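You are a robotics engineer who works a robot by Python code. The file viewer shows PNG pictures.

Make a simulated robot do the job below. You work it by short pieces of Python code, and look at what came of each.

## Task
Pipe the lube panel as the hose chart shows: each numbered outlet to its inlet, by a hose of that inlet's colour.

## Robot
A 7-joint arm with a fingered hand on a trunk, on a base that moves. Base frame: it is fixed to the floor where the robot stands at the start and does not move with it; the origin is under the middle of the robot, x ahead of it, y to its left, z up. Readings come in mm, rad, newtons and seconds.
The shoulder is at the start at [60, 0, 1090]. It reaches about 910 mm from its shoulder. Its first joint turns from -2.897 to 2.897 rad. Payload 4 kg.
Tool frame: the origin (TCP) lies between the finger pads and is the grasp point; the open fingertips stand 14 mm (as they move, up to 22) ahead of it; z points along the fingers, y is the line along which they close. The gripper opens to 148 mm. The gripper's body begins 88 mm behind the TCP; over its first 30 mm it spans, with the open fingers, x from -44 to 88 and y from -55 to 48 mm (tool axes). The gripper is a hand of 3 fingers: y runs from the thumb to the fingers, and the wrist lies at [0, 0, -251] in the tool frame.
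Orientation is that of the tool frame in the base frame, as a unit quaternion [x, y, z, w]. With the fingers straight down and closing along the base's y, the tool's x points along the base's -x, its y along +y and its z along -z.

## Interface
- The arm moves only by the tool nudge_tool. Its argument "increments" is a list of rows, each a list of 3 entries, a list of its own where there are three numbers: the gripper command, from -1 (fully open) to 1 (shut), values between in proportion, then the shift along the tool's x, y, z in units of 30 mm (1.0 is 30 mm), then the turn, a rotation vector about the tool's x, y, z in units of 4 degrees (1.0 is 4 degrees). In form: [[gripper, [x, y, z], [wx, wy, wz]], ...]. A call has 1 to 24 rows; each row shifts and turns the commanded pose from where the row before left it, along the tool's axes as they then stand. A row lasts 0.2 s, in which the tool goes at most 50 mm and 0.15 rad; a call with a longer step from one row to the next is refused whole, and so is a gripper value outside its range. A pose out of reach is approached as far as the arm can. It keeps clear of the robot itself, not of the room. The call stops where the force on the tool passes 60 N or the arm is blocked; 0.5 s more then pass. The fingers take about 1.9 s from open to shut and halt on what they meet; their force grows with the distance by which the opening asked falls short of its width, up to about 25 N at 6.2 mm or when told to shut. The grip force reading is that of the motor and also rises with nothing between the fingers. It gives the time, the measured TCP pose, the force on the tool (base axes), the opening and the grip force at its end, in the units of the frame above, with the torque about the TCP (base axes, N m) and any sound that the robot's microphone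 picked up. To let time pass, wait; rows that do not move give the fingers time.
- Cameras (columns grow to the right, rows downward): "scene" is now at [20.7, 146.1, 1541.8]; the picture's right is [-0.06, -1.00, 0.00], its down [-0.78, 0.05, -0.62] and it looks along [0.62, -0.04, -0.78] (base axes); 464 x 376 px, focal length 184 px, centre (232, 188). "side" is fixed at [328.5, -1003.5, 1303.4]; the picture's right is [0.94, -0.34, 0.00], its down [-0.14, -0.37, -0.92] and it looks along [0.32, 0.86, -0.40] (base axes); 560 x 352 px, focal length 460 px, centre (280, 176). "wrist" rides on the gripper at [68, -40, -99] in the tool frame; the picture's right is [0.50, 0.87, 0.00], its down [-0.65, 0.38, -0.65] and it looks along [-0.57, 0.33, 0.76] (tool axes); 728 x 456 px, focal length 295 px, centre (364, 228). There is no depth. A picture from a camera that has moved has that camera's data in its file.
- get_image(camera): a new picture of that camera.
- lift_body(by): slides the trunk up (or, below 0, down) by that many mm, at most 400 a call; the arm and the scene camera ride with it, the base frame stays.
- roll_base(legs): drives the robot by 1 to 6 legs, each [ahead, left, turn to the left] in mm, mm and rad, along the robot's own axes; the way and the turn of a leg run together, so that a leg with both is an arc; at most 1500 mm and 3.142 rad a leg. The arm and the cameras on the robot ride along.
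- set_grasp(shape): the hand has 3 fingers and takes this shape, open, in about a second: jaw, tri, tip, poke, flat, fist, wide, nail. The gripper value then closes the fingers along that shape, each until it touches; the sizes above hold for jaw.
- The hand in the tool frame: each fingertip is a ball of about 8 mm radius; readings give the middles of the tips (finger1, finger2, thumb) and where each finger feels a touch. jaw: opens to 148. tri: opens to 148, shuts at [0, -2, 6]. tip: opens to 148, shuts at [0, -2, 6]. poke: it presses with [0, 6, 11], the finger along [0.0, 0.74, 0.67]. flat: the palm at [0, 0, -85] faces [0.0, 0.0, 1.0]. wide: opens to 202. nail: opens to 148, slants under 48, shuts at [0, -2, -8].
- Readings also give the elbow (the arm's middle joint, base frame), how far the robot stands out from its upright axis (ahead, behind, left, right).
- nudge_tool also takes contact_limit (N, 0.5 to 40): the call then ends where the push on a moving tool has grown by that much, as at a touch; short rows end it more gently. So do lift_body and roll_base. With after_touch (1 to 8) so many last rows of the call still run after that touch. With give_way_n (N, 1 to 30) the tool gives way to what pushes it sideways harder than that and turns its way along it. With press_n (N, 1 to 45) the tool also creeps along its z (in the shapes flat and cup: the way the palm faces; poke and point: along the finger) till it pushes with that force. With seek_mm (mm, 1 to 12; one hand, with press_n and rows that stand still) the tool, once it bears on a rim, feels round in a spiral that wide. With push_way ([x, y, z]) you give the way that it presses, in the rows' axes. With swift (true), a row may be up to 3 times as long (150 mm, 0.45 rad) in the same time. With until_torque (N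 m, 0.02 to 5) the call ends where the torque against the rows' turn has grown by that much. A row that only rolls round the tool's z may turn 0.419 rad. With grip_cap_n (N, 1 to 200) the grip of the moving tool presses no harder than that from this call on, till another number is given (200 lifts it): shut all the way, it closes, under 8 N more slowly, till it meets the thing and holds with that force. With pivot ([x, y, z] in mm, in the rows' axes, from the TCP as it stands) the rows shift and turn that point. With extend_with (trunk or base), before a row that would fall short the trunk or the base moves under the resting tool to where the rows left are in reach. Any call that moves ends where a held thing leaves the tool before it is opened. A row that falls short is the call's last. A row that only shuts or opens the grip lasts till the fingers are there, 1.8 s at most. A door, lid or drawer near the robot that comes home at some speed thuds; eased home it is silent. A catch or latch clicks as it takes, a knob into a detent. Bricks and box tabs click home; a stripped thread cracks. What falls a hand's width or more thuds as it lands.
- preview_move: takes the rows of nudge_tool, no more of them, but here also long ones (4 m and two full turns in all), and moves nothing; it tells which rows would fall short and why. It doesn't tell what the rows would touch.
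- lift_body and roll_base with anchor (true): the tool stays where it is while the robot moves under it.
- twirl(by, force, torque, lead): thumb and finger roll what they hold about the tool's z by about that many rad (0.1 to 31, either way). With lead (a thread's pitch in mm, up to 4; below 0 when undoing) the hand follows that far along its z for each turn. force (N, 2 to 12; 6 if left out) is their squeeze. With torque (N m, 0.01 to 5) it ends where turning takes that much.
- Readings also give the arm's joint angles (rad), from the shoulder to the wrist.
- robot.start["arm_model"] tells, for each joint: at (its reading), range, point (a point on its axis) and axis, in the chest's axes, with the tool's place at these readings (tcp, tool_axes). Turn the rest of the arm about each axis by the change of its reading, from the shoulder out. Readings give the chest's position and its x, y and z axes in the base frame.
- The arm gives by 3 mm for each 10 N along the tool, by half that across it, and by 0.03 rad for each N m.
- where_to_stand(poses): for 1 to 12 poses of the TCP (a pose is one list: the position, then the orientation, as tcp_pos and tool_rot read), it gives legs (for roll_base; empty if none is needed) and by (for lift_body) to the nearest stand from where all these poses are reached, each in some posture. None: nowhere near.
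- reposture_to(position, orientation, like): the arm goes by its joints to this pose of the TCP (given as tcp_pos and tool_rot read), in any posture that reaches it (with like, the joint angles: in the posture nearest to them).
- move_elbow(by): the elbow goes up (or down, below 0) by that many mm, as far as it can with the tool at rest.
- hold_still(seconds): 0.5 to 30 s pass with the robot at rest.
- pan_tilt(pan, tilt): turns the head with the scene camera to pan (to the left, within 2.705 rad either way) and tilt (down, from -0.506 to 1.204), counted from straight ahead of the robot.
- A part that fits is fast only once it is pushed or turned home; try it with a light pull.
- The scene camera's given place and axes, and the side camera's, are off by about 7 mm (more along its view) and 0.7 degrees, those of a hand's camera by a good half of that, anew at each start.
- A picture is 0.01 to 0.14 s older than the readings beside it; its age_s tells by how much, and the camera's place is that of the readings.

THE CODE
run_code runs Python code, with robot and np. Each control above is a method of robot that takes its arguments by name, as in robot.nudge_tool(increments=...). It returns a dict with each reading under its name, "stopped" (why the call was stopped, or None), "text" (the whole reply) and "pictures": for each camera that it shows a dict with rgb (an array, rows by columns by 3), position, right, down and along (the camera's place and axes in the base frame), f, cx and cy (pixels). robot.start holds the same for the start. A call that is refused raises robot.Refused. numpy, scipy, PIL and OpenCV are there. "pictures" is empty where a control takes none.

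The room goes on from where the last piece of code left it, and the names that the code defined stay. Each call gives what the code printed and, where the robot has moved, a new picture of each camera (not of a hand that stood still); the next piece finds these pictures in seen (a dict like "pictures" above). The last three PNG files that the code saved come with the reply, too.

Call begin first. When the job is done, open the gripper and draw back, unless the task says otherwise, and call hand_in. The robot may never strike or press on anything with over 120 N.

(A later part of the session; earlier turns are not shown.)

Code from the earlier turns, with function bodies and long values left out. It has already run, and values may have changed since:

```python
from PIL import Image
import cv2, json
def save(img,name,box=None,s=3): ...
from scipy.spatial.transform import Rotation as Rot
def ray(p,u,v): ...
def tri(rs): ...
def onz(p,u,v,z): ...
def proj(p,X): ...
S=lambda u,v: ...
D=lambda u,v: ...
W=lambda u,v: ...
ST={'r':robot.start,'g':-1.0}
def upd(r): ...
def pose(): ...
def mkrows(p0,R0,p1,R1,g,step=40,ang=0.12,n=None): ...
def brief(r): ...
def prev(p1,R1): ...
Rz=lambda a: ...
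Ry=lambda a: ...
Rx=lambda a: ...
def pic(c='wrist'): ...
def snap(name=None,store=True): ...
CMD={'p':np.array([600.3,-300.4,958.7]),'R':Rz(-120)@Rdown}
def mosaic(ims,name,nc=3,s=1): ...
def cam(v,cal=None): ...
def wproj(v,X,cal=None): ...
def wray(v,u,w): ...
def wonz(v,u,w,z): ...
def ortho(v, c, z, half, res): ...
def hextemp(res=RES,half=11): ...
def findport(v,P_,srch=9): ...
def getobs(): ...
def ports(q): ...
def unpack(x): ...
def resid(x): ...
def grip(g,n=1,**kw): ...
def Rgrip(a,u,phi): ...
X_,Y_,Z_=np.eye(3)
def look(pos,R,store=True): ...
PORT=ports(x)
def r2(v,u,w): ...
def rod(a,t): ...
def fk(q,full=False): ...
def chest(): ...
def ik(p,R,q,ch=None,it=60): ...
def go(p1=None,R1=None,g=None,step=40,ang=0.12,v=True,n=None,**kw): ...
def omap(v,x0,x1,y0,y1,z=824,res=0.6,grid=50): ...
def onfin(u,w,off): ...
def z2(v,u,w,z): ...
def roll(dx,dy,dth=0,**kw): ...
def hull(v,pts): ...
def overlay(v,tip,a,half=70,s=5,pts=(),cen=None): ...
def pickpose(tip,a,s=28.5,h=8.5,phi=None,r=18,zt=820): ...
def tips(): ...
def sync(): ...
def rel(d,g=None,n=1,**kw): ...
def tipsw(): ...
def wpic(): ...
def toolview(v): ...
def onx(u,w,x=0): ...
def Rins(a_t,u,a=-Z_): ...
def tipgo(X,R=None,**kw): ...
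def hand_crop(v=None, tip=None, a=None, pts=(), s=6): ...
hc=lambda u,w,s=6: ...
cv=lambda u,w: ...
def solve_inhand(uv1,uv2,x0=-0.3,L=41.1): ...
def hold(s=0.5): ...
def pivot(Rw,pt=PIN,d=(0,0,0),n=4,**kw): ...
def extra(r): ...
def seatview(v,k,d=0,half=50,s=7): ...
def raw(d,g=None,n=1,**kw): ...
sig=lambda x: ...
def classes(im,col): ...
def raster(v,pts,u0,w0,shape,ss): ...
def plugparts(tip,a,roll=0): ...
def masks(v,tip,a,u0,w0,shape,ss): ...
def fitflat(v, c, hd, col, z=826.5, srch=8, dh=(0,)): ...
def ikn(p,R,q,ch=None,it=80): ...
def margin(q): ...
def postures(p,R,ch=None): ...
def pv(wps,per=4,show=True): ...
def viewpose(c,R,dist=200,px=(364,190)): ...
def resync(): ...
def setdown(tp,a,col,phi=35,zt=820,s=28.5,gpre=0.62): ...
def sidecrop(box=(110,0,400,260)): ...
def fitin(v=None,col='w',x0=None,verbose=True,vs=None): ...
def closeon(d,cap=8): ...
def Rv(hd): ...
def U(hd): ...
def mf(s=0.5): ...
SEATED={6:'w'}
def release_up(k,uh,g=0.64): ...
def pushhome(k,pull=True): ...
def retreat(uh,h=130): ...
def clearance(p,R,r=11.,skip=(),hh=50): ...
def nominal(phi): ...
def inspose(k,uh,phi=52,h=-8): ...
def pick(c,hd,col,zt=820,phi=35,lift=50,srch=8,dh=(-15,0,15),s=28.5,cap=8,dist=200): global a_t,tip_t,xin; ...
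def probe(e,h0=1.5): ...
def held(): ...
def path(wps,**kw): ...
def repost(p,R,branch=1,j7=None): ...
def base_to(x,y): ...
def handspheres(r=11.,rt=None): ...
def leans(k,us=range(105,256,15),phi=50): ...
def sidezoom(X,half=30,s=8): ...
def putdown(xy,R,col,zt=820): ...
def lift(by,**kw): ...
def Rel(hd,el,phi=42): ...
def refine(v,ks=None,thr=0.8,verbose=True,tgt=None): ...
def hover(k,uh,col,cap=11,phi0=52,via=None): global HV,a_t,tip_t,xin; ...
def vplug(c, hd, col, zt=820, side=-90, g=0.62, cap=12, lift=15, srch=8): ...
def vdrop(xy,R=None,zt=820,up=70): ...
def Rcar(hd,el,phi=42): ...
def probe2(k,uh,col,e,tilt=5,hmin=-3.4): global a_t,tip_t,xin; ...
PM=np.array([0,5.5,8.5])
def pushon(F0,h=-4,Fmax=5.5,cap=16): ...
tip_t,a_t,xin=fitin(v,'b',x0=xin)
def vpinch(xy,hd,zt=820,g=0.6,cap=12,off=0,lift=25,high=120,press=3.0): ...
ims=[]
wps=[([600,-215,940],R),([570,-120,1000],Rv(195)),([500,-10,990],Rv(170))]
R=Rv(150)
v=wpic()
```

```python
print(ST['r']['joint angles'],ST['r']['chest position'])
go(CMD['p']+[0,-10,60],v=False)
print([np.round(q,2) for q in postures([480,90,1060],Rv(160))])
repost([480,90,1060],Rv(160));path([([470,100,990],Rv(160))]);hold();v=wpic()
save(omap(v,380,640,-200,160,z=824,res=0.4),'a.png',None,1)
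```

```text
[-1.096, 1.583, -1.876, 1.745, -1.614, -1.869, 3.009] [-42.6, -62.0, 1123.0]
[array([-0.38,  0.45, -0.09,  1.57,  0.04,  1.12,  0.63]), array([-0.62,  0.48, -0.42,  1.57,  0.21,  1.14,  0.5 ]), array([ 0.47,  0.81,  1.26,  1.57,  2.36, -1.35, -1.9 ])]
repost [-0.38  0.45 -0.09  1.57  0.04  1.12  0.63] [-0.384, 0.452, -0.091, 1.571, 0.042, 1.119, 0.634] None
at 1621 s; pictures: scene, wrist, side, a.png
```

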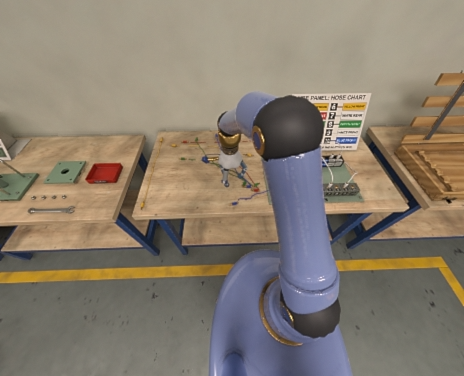

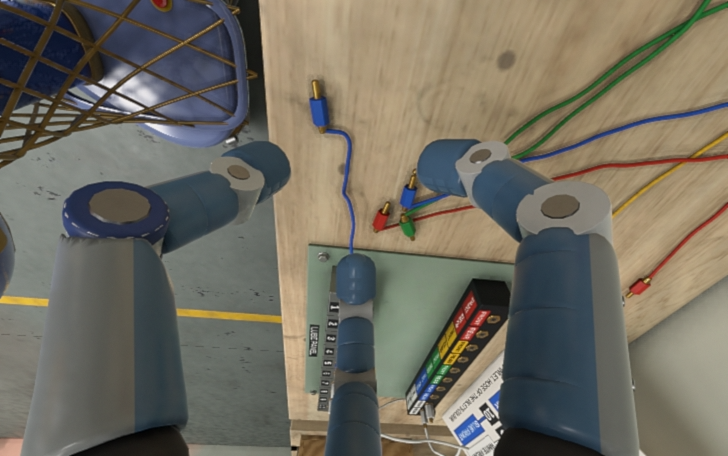

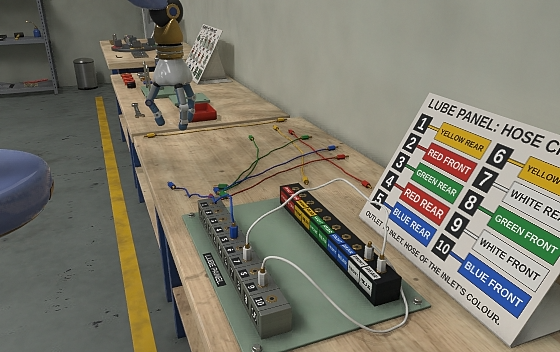

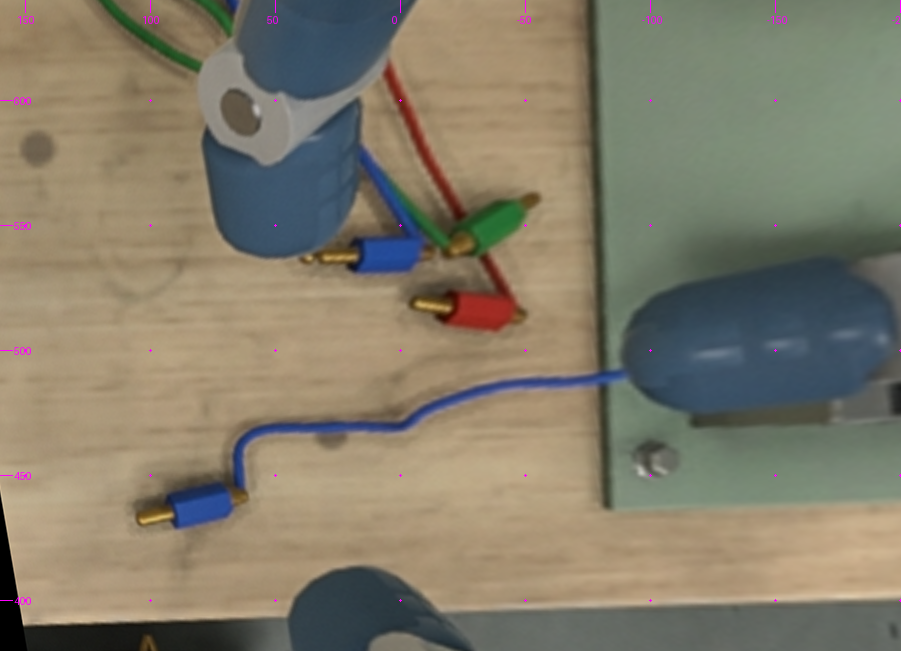

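```python
def vplug(c,hd,col,zt=820,side=-90,k=0,g=0.62,cap=14,lift=15,srch=8,high=140):
    # vertical three-finger grip across a lying plug; the single finger stands at hd+side, the thumb at hd+side+120k
    R=Rv(hd+side+120*k);p=np.array([c[0],c[1],0.])-U(hd+side)*3
    print('clear',clearance(p+[0,0,zt+14],R,22))
    if high: path([(p+[0,0,zt+high],R)],g=0.3)
    path([(p+[0,0,zt+40],R)],step=20,g=g);resync();v0=wpic()
    tp,a,q=fitflat(v0,c,hd,col,z=zt+6.5,srch=srch,dh=(-15,0,15));im0=cv2.resize(overlay(v0,tp,a,half=60,s=3),(500,500))
    if q<0.2: save(im0,'a.png',None,1);raise RuntimeError('poor fit')
    h2=np.degrees(np.arctan2(a[1],a[0]));hd=hd+(h2-hd+180)%360-180;R=Rv(hd+side+120*k);p=(tp-24.15*a)*[1,1,0]-U(hd+side)*3
    path([(p+[0,0,zt+22],R)],step=10);F0=mf()
    r=upd(robot.nudge_tool(increments=mkrows(CMD['p'],R,p+[0,0,zt+10],R,g,1.5),contact_limit=3));hold();sync()
    for i in range(4):
        F=mf()-F0
        if F[2]>1.2:break
        raw([0,0,-0.7])
    print('down',tipsw()[:,2],F)
    if tipsw()[:,2].min()>zt+12: save(im0,'a.png',None,1);raise RuntimeError('not down')
    grip(1,9,grip_cap_n=cap);tips();raw([0,0,lift],n=3);hold();tips();v1=wpic()
    global VHD;VHD=(hd,side+120*k)
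    return [im0,np.array(Image.fromarray(v1['rgb']).crop((260,110,460,310)).resize((500,500),Image.BICUBIC))]
ims=vplug((438,79),103,'b',side=-90,k=1,cap=16,high=0)
path([([485,110,860],Rv(120))],step=10);F0=mf()
for i in range(14):
    raw([0,5,0]);F=mf()-F0
    if np.linalg.norm(F)>2.5:break
print(CMD['p'],F);tips();v=wpic();ims.append(cv2.resize(v['rgb'][:,136:592],(500,500)));mosaic(ims,'a.png',3)
```

```text
clear [('f30', 6, 99.0), ('f30', 8, 99.0), ('f30', 18, 99.0)]
fit b centre [439.1   83.34] hd 103.1 q 0.62
down [828.26 829.86 828.88] [ 1.28 -0.09  3.68]
w 15.2 ff 5.1 tips [[13.8, 10.2, 4.9], [-13.1, 6.2, 5.0], [-0.5, -14.4, 6.3]] touch [[10.5, 5.8, 8.4], [-8.9, 7.4, 8.4], [2.6, -9.5, 7.3]] F [-0.31, 0.55, 3.75]
w 13.6 ff 14.5 tips [[11.1, 6.3, 5.3], [-10.1, 3.8, 3.7], [0.4, -10.0, 4.3]] touch [[7.3, 5.9, 8.4], [-5.9, 7.1, 12.3], [1.4, -7.2, 8.1]] F [0.47, 0.24, 0.01]
[485. 165. 860.] [ 0.29 -3.74  0.38]
w 12.9 ff 16.5 tips [[11.5, 8.1, 4.4], [-10.5, 4.5, 4.7], [0.1, -9.1, 3.6]] touch [[6.9, 7.8, 9.0], [-6.0, 8.2, 11.8], [1.4, -6.1, 8.9]] F [0.15, -3.77, 0.38]
at 1649 s; pictures: scene, wrist, side, a.png
```

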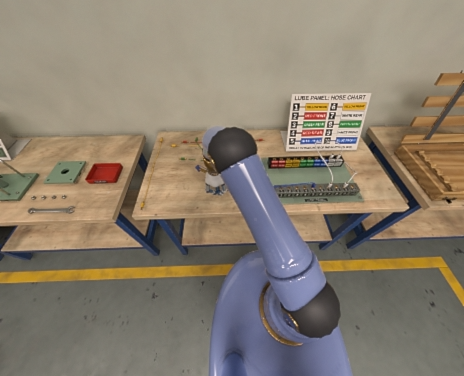

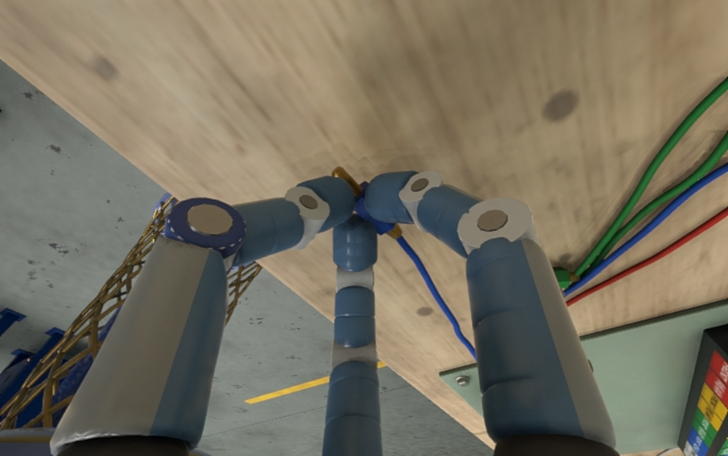

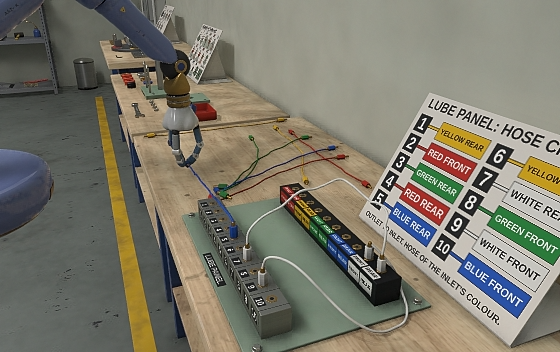

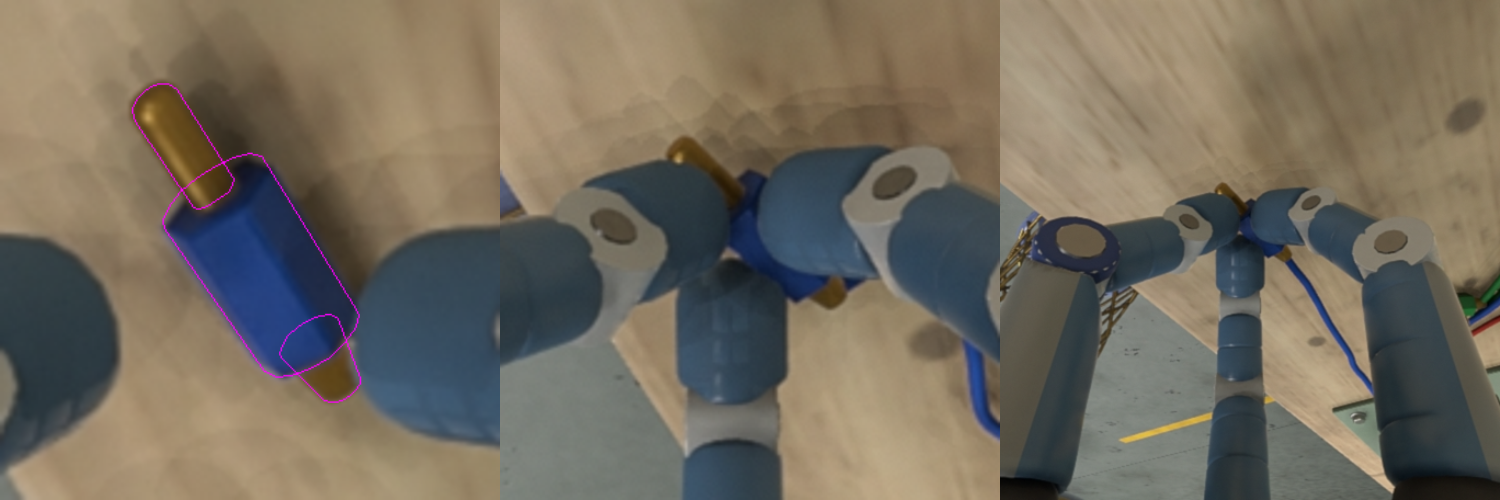

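```python
def vdrop(xy,R=None,zt=820,up=70,g=0.6):
    R=CMD['R'] if R is None else R
    path([([xy[0],xy[1],zt+26],R)],step=10)
    for i in range(3):
        r=upd(robot.nudge_tool(increments=mkrows(CMD['p'],R,np.array([xy[0],xy[1],zt+12.]),R,ST['g'],1.5),contact_limit=2.5));hold();sync()
        if not(r['stopped'] and 'held thing' in r['stopped']):break
    print('drop at',CMD['p']);grip(g,3);hold();sync();go(CMD['p']+[0,0,up],v=False,step=20)
vdrop((480,135),Rv(115),up=130);hold();v=wpic()
tp,a,q=fitflat(v,(480,130),95,'b',z=826.5,srch=12,dh=(-15,0,15))
save(omap(v,380,640,-200,200,z=824,res=0.4),'a.png',None,1)
leans(17,range(105,181,15))
```

```text
drop at [480.3 136.7 838.2]
fit b centre [488.52 113.53] hd 134.5 q 0.53
105 held ('f30', 'ib', 12.8) open ('f150', 'ib', 18.3) tripod ('f150', 18, 12.1)
120 held ('f30', 'ib', 12.8) open ('f150', 'ib', 18.3) tripod ('f150', 18, 5.7)
135 held ('f30', 'ib', 12.8) open ('f150', 18, 14.4) tripod ('f150', 18, -0.7)
150 held ('f30', 'ib', 12.8) open ('f150', 18, 10.4) tripod ('f150', 18, -6.9)
165 held ('f150', 18, 11.2) open ('f150', 18, 6.6) tripod ('f150', 18, -2.7)
180 held ('f150', 18, 5.8) open ('f150', 18, 1.5) tripod ('f150', 18, 4.1)
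at 1657 s; pictures: scene, wrist, side, a.png
```

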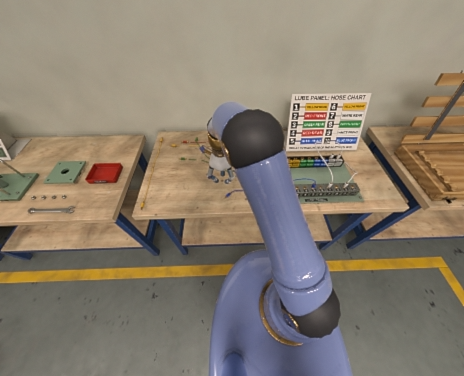

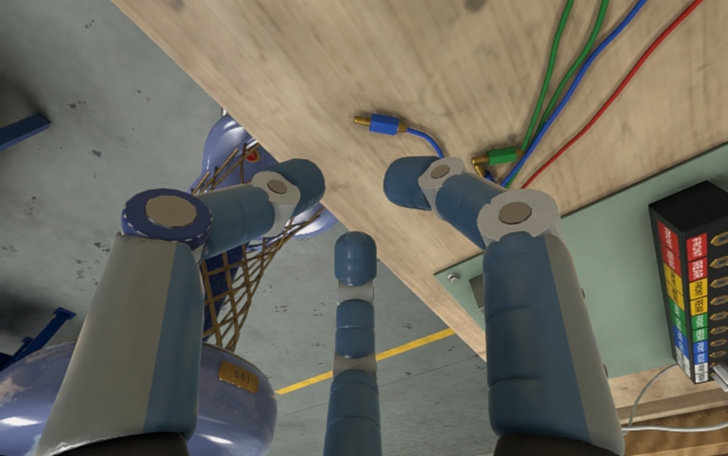

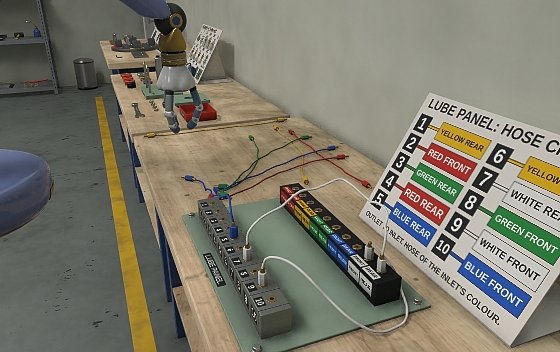

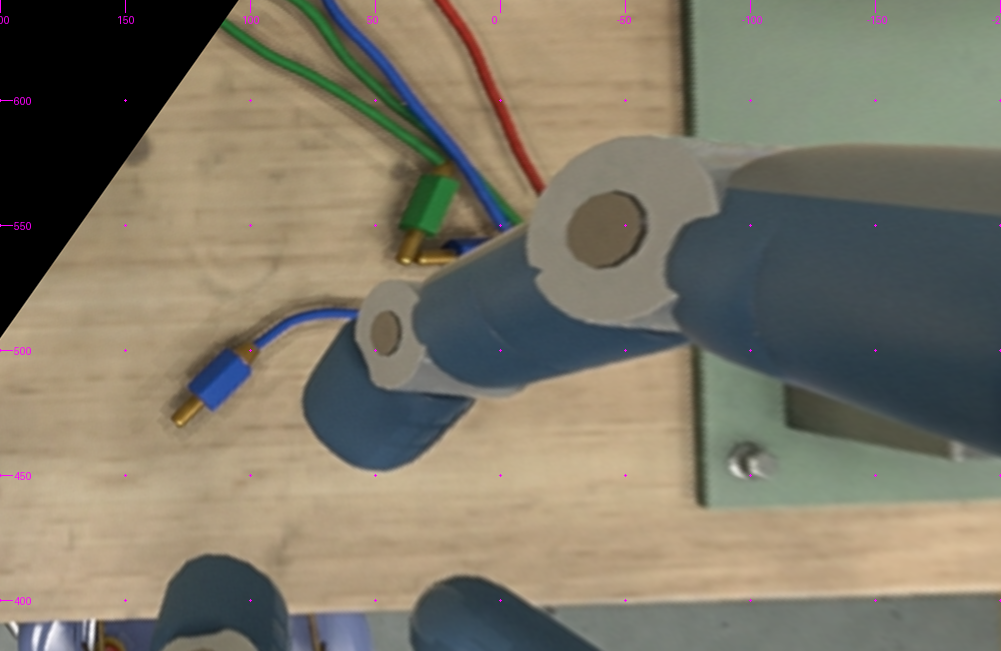

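```python
path([([490,100,1030],Rv(134))]);roll(105,-140,anchor=True)
tp=np.array([488.5,113.5,826.5])+24.15*U(134);p,Rp=pickpose(tp,U(134),s=28.5,phi=35,zt=820)
pi,Ri=inspose(17,135,48,26)
wps=[(p+[0,0,100],Rp),(p,Rp),([530,50,930],Rel(134,-40)),([620,-100,970],Rel(134,-80)),(pi+[-20,120,25],Ri),(pi,Ri),(PORT[17]+[0,0,30],Rv(118))]
r=pv(wps,per=3)
```

```text
rolled [62.7, -202.2, 0.003] [63.8, -201.9, 1138.1] None []
PV: every row is in reach
fingertips at the last pose, as now bent (base frame): [[720.0, -400.0, 894.0], [684.0, -419.0, 894.0], [686.0, -379.0, 894.0]]
at 1662 s; pictures: scene, wrist, side
```

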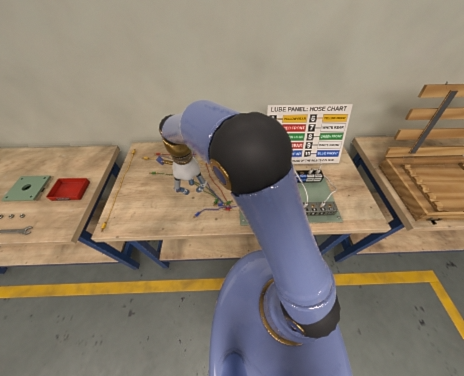

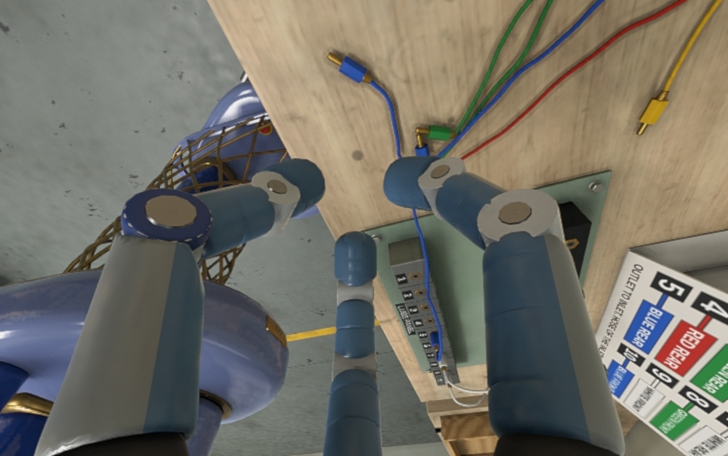

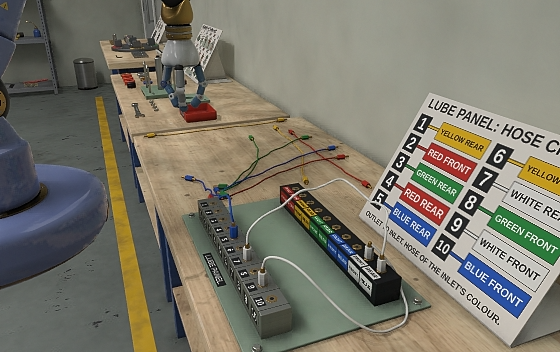

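```python
pick((488.5,113.5),134,'b',zt=820,srch=8,cap=8,lift=40)
path([([530,50,930],Rel(134,-40)),([620,-100,970],Rel(134,-80))],step=25,ang=0.12)
e,ims=hover(17,135,'b',cap=10,phi0=45,via=[(-20,120,51)])
mosaic(ims,'b.png',2,1.5)
```

```text
fit b centre [487.12 111.79] hd 134.4 q 0.32
fit b centre [487.17 112.18] hd 134.0 q 0.35
t 1671.3 p [489.5, 109.5, 840.2] F [0.8, -0.4, 3.1] w 28.0 ff 0.1 stop stopped in row 7: the force on the tool changed by as much as was asked; the commanded pose now lies on the row's line, as far along as the tool got
   err [-0.5   0.64  4.89] [-0.11  0.02 -0.03]
   >> touch: [[21.7, 16.8, 10.8], [-22.1, 17.0, 11.1], -]
   >> stopped in row 7: the force on the tool changed by as much as was asked; the commanded pose now lies on the row's line, as far along as the tool got
w 27.7 ff 0.0 tips [[19.3, 10.2, 6.0], [-19.3, 10.0, 5.9], [0.2, -22.1, 6.1]] touch [[22.4, 17.4, 10.7], [-22.6, 17.2, 11.4], None] F [0.69, 0.44, 3.05]
finger z [828.67 828.96]
dz -0.056346223209402524
fit b centre [487.4  113.19] hd 134.3 q 0.52
correction [0.86 0.65 0.  ] along/lat -0.13845656705814383 -1.0694344017129436 dh -0.12995097144317808
w 15.2 ff 7.4 tips [[12.6, 2.5, 4.6], [-13.2, 2.8, 4.4], [-0.3, -9.1, 3.4]] touch [[6.7, 4.3, 5.4], [-8.5, 4.6, 5.1], [0.2, -3.4, 6.1]] F [-0.28, -0.32, 3.31]
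   z [828.88 828.81 839.08]
w 14.9 ff 8.0 tips [[10.6, 2.1, 3.4], [-11.3, 3.0, 4.3], [-0.1, -8.2, 2.4]] touch [[5.4, 5.2, 6.8], [-5.9, 5.3, 6.5], None] F [0.05, 0.0, -0.02]
inhand mid [-0.42  6.71  8.59] phi 37.2 yaw -0.6 tip [-0.72 -9.6  30.1 ] score 58
inhand mid [-0.45  7.68 11.4 ] phi 50.2 yaw 5.8 tip [  2.26 -12.97  28.58] score 61
clear [('f270', 'ib', 1.3), ('f30', 'ib', 12.4), ('f150', 'ib', 14.3)]
refine [(16, 0.97), (17, 0.92)] [ 0.05  0.55 -0.86] res 0.05
inhand mid [-0.3   6.52 10.94] phi 52.9 yaw 4.9 tip [  2.03 -14.92  27.18] score 66
  tip-port [-2.06  2.07  9.57] axis [-0.04  0.03 -1.  ]
w 6.0 ff 9.8 tips [[9.8, 2.9, 5.2], [-10.3, 1.7, 4.6], [-0.4, -4.3, 3.2]] touch [[5.5, 4.1, 10.6], [-5.7, 2.9, 8.7], None] F [-0.47, 0.15, 0.04]
at 1714 s; pictures: scene, wrist, side, a.png, b.png
```

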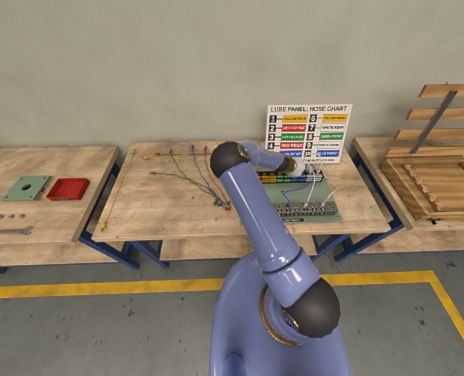

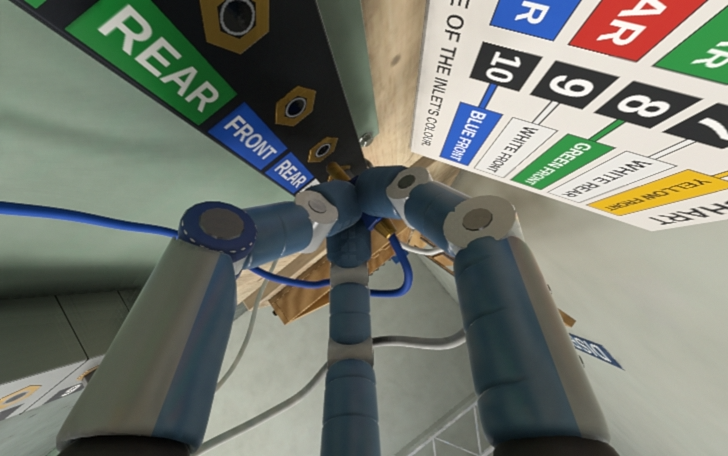

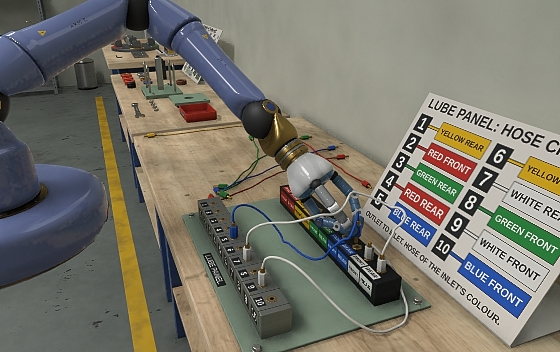

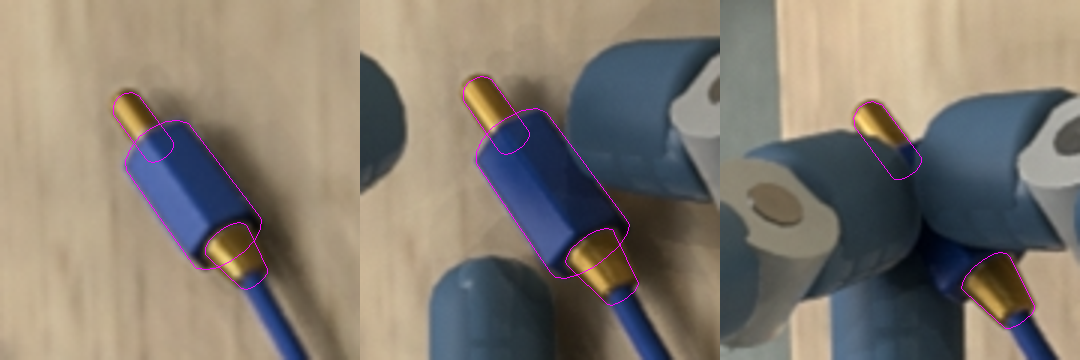

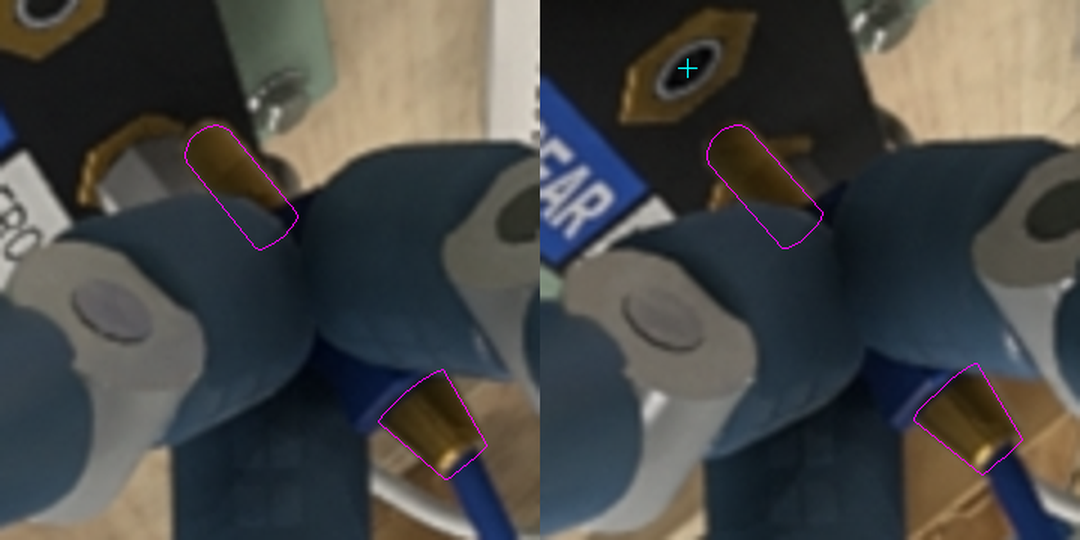

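```python
h,F0,ims=probe2(17,135,'b',e,tilt=1.5,hmin=-4.4)
if h<=-3.4 and held():
    u=U(135);w=np.cross(u,Z_);pivot(Rot.from_rotvec(w*np.radians(5)).as_matrix(),pt=PM,d=u*0.7+[0,0,-0.5],n=2)
    h,F=pushon(F0,h=h-0.5,Fmax=6,cap=14);ims+=[hand_crop(None,None,None,s=4),cv2.resize(sidezoom(PORT[17]+[0,0,15],half=30,s=8),(480,480))]
mosaic(ims,'a.png',3)
```

```text
refine [(15, 0.82), (16, 0.98), (17, 0.9)] [0.02 0.93 0.31] res 0.29
inhand mid [-0.27  6.31 11.59] phi 59.5 yaw 8.9 tip [  3.89 -16.68  25.13] score 66
 e [0.6  3.21 4.91] [-0.07  0.17 -0.98]
[(0.5, np.float64(-0.2)), (-0.5, np.float64(1.5)), (-1.5, np.float64(3.7))] [-0.29  0.43  3.74]
w 5.9 ff 10.1 tips [[9.8, 2.9, 5.2], [-10.3, 1.7, 4.6], [-0.4, -4.3, 3.2]] touch [[5.8, 4.5, 10.0], [-4.9, 2.9, 7.7], None] F [-0.16, 0.57, 3.82]
inhand mid [-0.03  6.2  10.76] phi 59.5 yaw 8.8 tip [  4.08 -16.8   24.3 ] score 69
at 1720 s; pictures: scene, wrist, side, a.png
```

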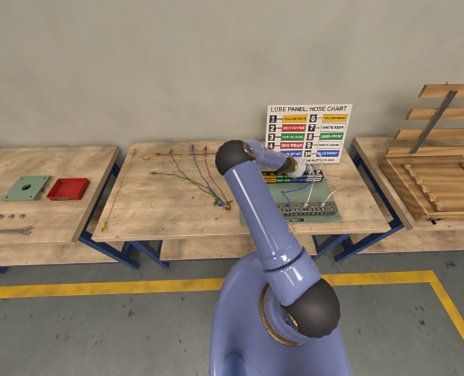

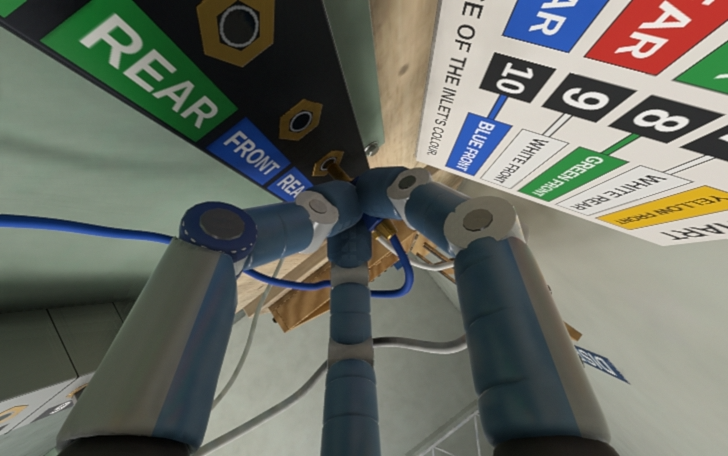

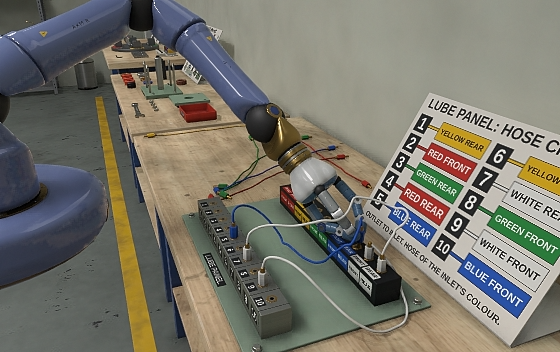

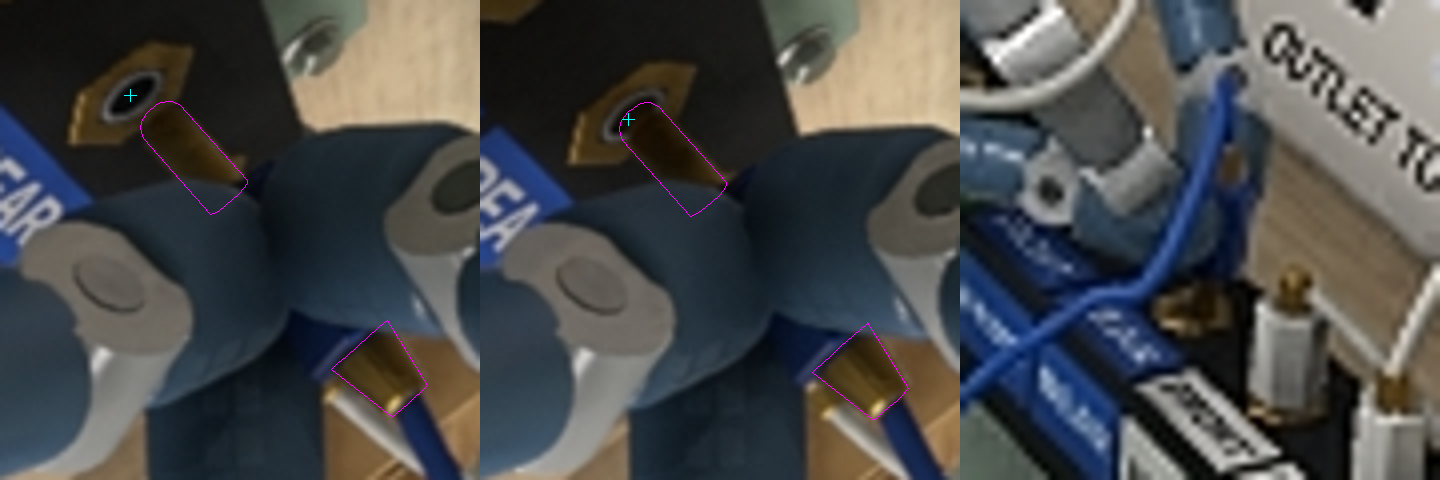

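```python
def align(k,col,hgt=2.5,keep=0.0,uh=None,fit=True):
    global tip_t,a_t,xin
    v=refine(wpic(),tgt=k,verbose=False);tip_t,a_t,xin=fitin(v,col,x0=xin);e=v['t']+v['R']@tip_t-PORT[k];a=v['R']@a_t;print('  e',e,'a',a)
    tg=-Z_+(U(uh)*np.tan(np.radians(keep)) if keep else 0);tg=tg/np.linalg.norm(tg)
    pivot(Rot.from_rotvec(np.cross(a,tg)).as_matrix(),pt=tip_t,d=(-e[0],-e[1],hgt-e[2]),n=3);hold()
    return hand_crop(v,tip_t,a_t,[PORT[k]],s=4),e
def feel(h,hmin=-4.4,Fb=2.4):
    F0=mf(0.5);out=[]
    while h>hmin:
        raw([0,0,-1]);h-=1;F=mf()-F0;out.append((round(h,1),round(float(F[2]),1)))
        if (F[2]>Fb and h>-2) or F[2]>4:break
    print('feel',out,F);return h,F0,F
raw([0,0,3.5]);hold();im1,e=align(17,'b',hgt=2.5,keep=3,uh=135);im2,e=align(17,'b',hgt=1.5,keep=3,uh=135)
h,F0,F=feel(1.5);tips();v=wpic()
mosaic([im1,im2,hand_crop(v,tip_t,a_t,[PORT[17]],s=4)],'a.png',3)
```

```text
inhand mid [-0.5   7.05 11.41] phi 58.7 yaw 8.5 tip [  3.48 -15.76  25.3 ] score 65
  e [ 0.44 -0.43  2.27] a [-0.07  0.16 -0.98]
inhand mid [-0.48  6.56 12.17] phi 53.7 yaw 4.3 tip [  1.55 -15.14  28.11] score 57
  e [ 0.39 -3.3   1.64] a [-0.04 -0.07 -1.  ]
feel [(0.5, 0.5), (-0.5, 0.1), (-1.5, 0.6), (-2.5, 0.4), (-3.5, 0.3), (-4.5, 1.9)] [-0.11  0.05  1.9 ]
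w 0.1 ff 8.7 tips [[10.1, 4.1, 7.1], [-9.7, 3.3, 6.3], [0.1, -3.7, 5.4]] touch [[4.9, 4.2, 10.6], [-5.3, 3.8, 9.3], None] F [-0.03, 0.46, 1.46]
at 1731 s; pictures: scene, wrist, side, a.png
```

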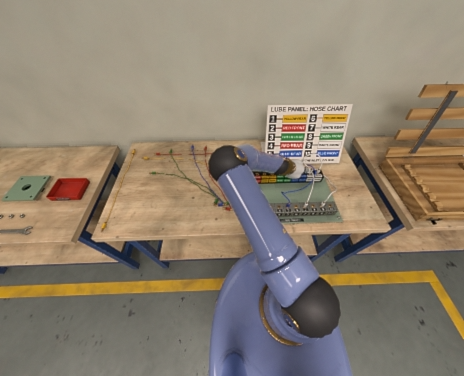

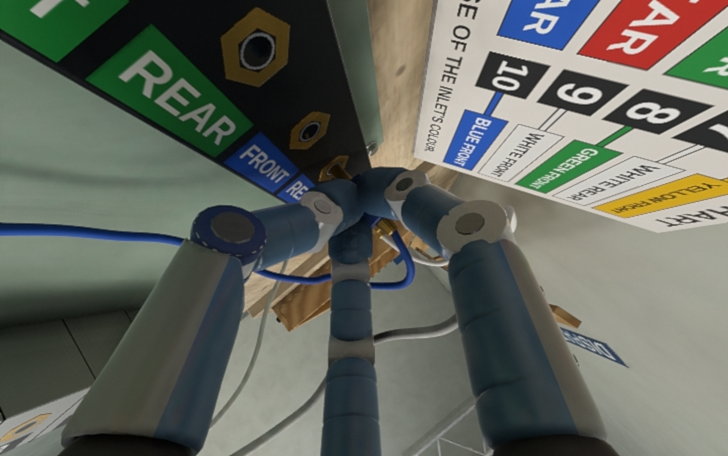

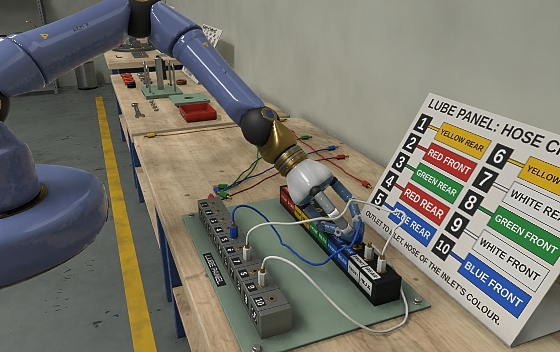

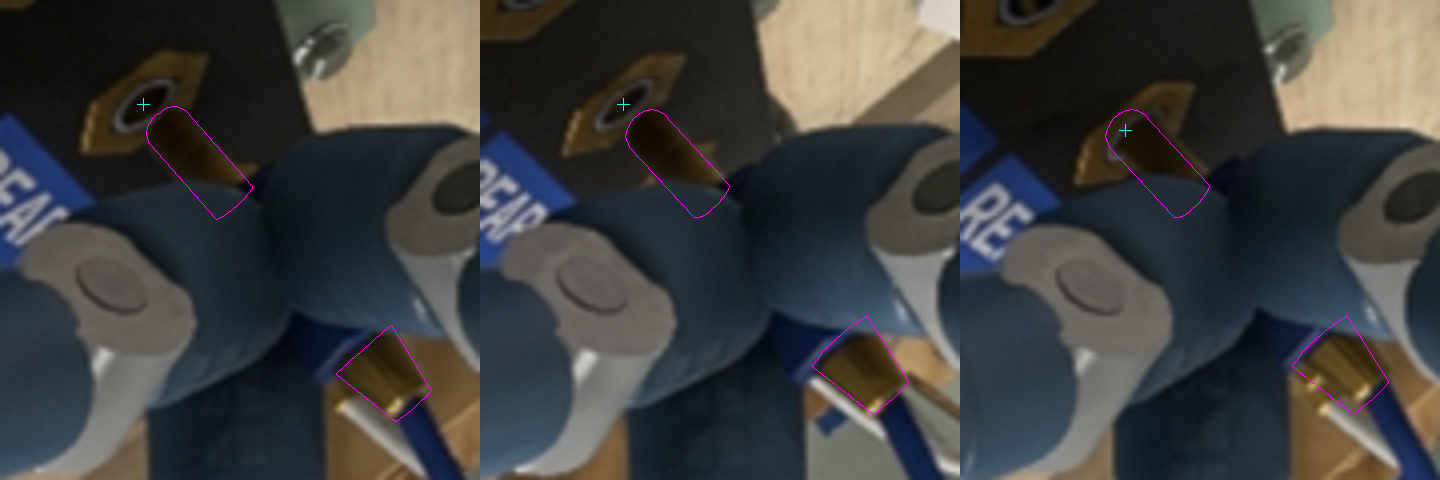

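```python
h,F=pushon(F0,h=h,Fmax=5.5,cap=11);tips()
ims=[hand_crop(None,None,None,s=4),cv2.resize(sidezoom(PORT[17]+[0,0,15],half=30,s=8),(480,480))];mosaic(ims,'a.png',2)
```

```text
pushon [(-5.8, 3.6), (-7.1, 4.7), (-8.4, 6.0)] [-0.52 -0.19  6.03]
w 0.1 ff 10.5 tips [[8.6, 4.1, 7.1], [-10.4, 3.2, 8.1], [-0.8, -3.1, 4.2]] touch [[5.2, 4.7, 10.4], [-5.9, 4.3, 10.1], None] F [-0.44, 0.22, 5.59]
at 1735 s; pictures: scene, wrist, side, a.png
```

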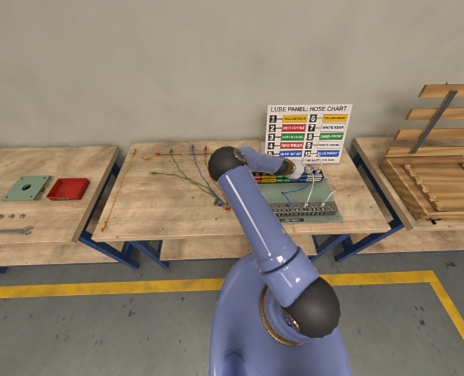

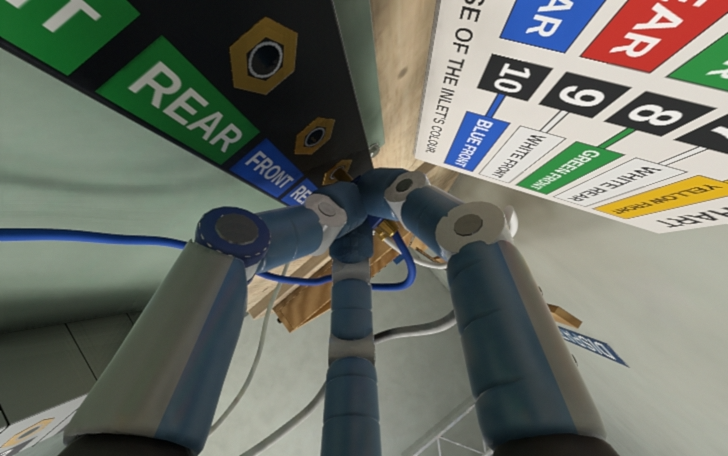

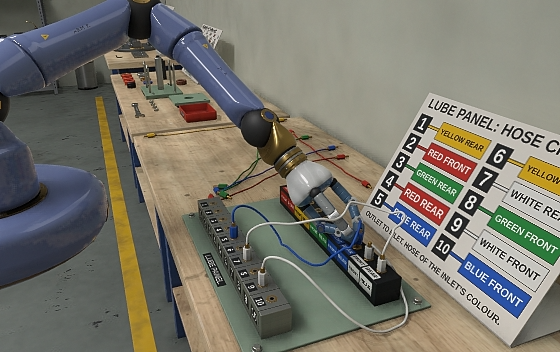

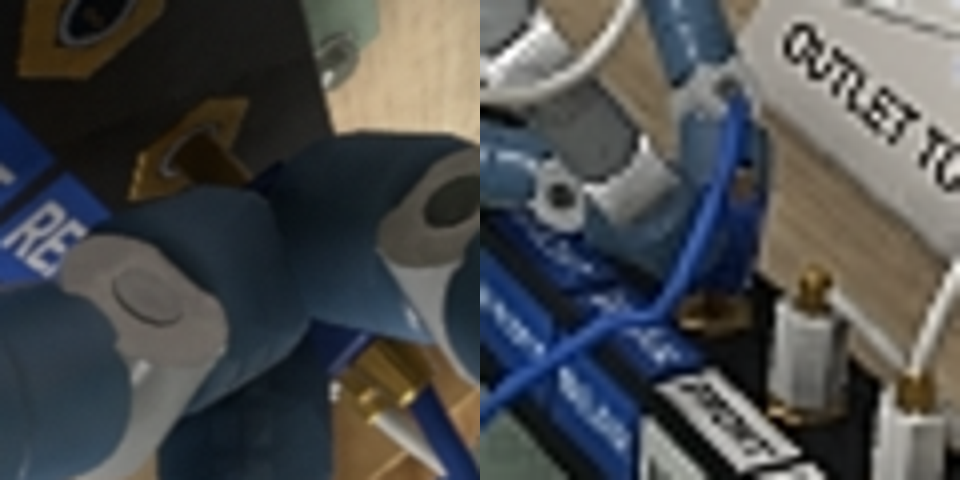

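```python
for i in range(2):
    raw([0,0,-1.0]);F=mf()-F0;print(F);tips()
    if F[2]>7.5:break
ims=[hand_crop(None,None,None,s=3)]
release_up(17,118,g=0.66);v=refine(wpic());ims+=[seatview(v,17,5,half=45,s=4),cv2.resize(sidezoom(PORT[17]+[0,0,15],half=30,s=6),(360,360))];mosaic(ims,'a.png',3)
```

```text
[-0.28 -0.21  6.35]
w 0.1 ff 11.1 tips [[8.6, 4.1, 7.1], [-10.4, 3.2, 8.1], [-0.8, -3.1, 4.2]] touch [[5.2, 5.0, 10.6], [-5.5, 3.9, 10.5], None] F [-0.2, 0.2, 5.91]
[-0.6   0.48  5.65]
w 0.1 ff 10.7 tips [[8.6, 4.1, 7.1], [-10.4, 3.2, 8.1], [-0.8, -3.1, 4.2]] touch [[5.5, 4.7, 9.6], [-4.9, 3.9, 10.0], None] F [-0.52, 0.89, 5.21]
refine [(5, 0.98), (15, 0.96), (16, 0.98)] [0.97 0.38 0.27] res 0.06
at 1744 s; pictures: scene, wrist, side, a.png
```

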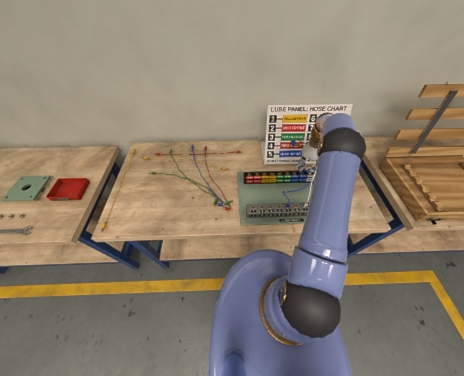

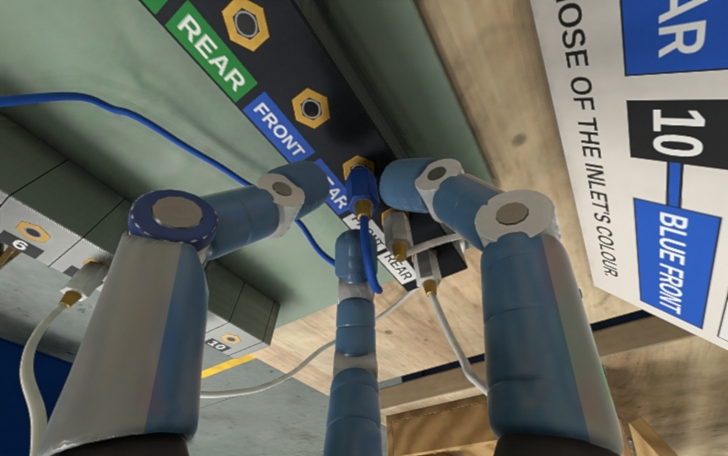

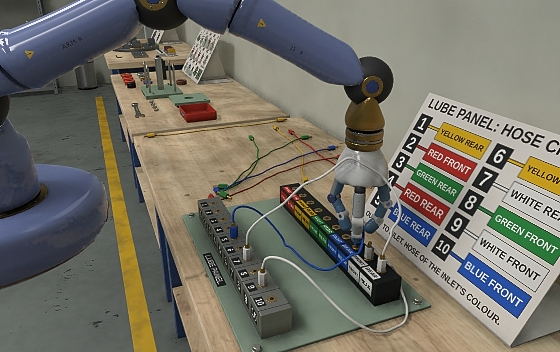

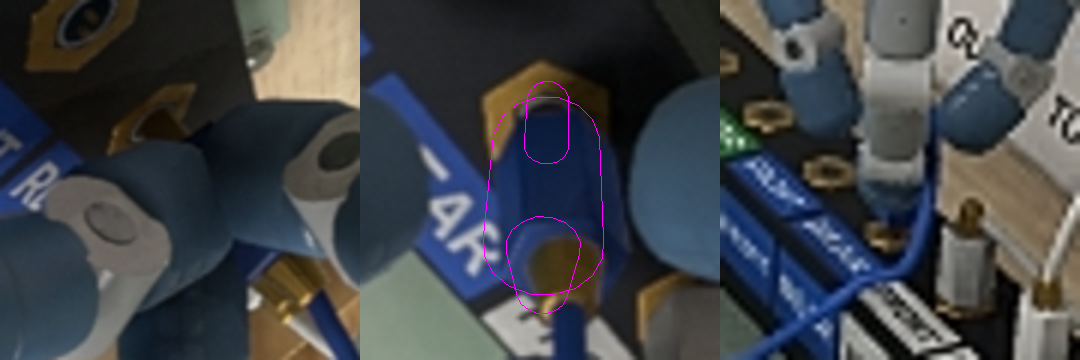

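```python
ok,ims=pushhome(17)
if ok: SEATED[17]='b'
mosaic(ims,'a.png',2)
```

```text
refine [(5, 0.98), (15, 0.96), (16, 0.98)] [0.97 0.37 0.27] res 0.06
w 7.4 ff 25.3 tips [[10.8, 5.8, 4.5], [-10.9, 6.2, 4.8], [-0.1, -7.4, 5.3]] touch [[6.4, 4.2, 5.5], [-6.6, 4.0, 5.5], [0.9, -4.7, 5.8]] F [-0.2, 0.01, 0.18]
  push [-0.27  0.32  0.09] -0.1 []
  push [-0.7   0.38  4.06] -0.1 []
  push [-0.38  1.32  6.67] -0.4 []
  push [-0.74  0.19  8.26] -2.2 []
  push [-1.84  1.86 10.67] -2.6 []
  push [-1.08  2.57 12.37] -2.3 []
  push [-1.01  2.39 14.37] -2.7 []
  push [-1.26  1.56 14.92] -5.0 []
  push [-1.61  1.72 10.78] -7.3 ['heard: snap']
  push [-1.97  2.97 13.83] -7.1 []
  push [-2.98  2.53 16.49] -7.3 []
  pull [-1.73  2.2  -3.65] -5.8
refine [(9, 0.95), (15, 0.96), (16, 0.95)] [-0.28  1.25  0.42] res 0.05
SNAP
at 1766 s; pictures: scene, wrist, side, a.png
```

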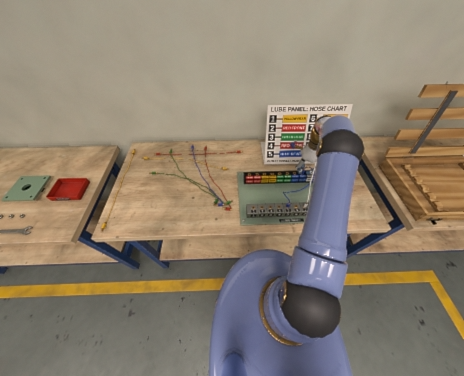

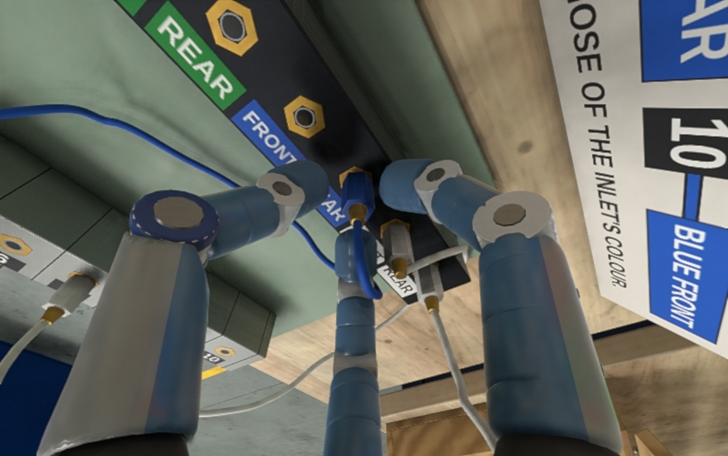

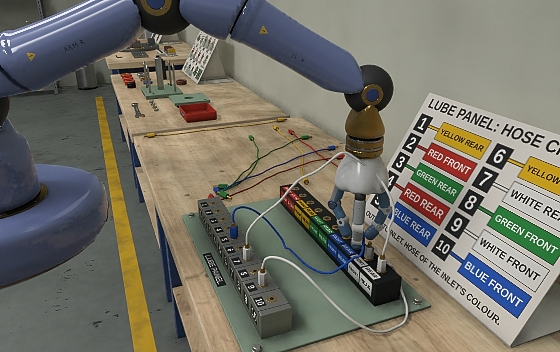

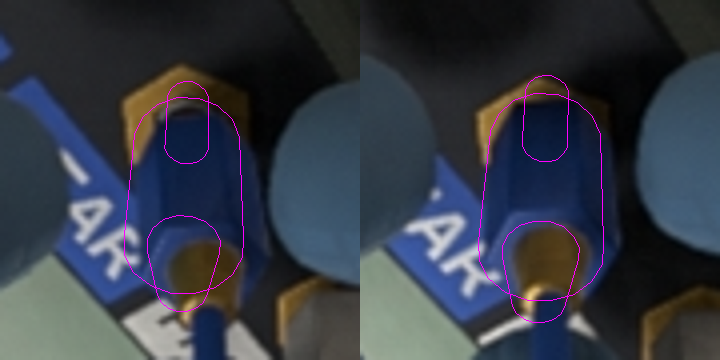

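```python
SEATED[17]='b'
def backout(uh,tilt=35,dist=130):
    u=U(uh);w=np.cross(u,Z_);p0,R0=CMD['p'].copy(),CMD['R'].copy();ims=[]
    R1=Rot.from_rotvec(-w*np.radians(tilt)).as_matrix()@R0;Rh=Rot.from_rotvec(-w*np.radians(tilt/2)).as_matrix()@R0
    for p_,R_ in ((p0+[0,0,14],Rh),(p0+u*8+[0,0,28],R1),(p0+u*35+[0,0,55],R1),(p0+u*dist+[0,0,80],R1)):
        r=go(p_,R_,v=False,step=8,ang=0.06,contact_limit=3);print(mf(0.5),r['stopped']);ims.append(sidecrop((170,100,460,340)))
        if r['stopped']:break
    return ims
ims=backout(112);mosaic(ims,'a.png',2,2)
```

```text
[0.14 0.21 0.22] None
[-0.1   0.03 -0.66] None
t 1772.7 p [683.7, -367.7, 950.4] F [-0.7, -0.6, -3.2] w 24.9 ff 0.0 stop stopped in row 5: the force on the tool changed by as much as was asked; the commanded pose now lies on the row's line, as far along as the tool got
   err [-0.29 -0.05 -2.1 ] [ 0.05 -0.21  0.1 ]
   >> stopped in row 5: the force on the tool changed by as much as was asked; the commanded pose now lies on the row's line, as far along as the tool got
[-0.84 -0.78 -2.65] stopped in row 5: the force on the tool changed by as much as was asked; the commanded pose now lies on the row's line, as far along as the tool got
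at 1773 s; pictures: scene, wrist, side, a.png
```

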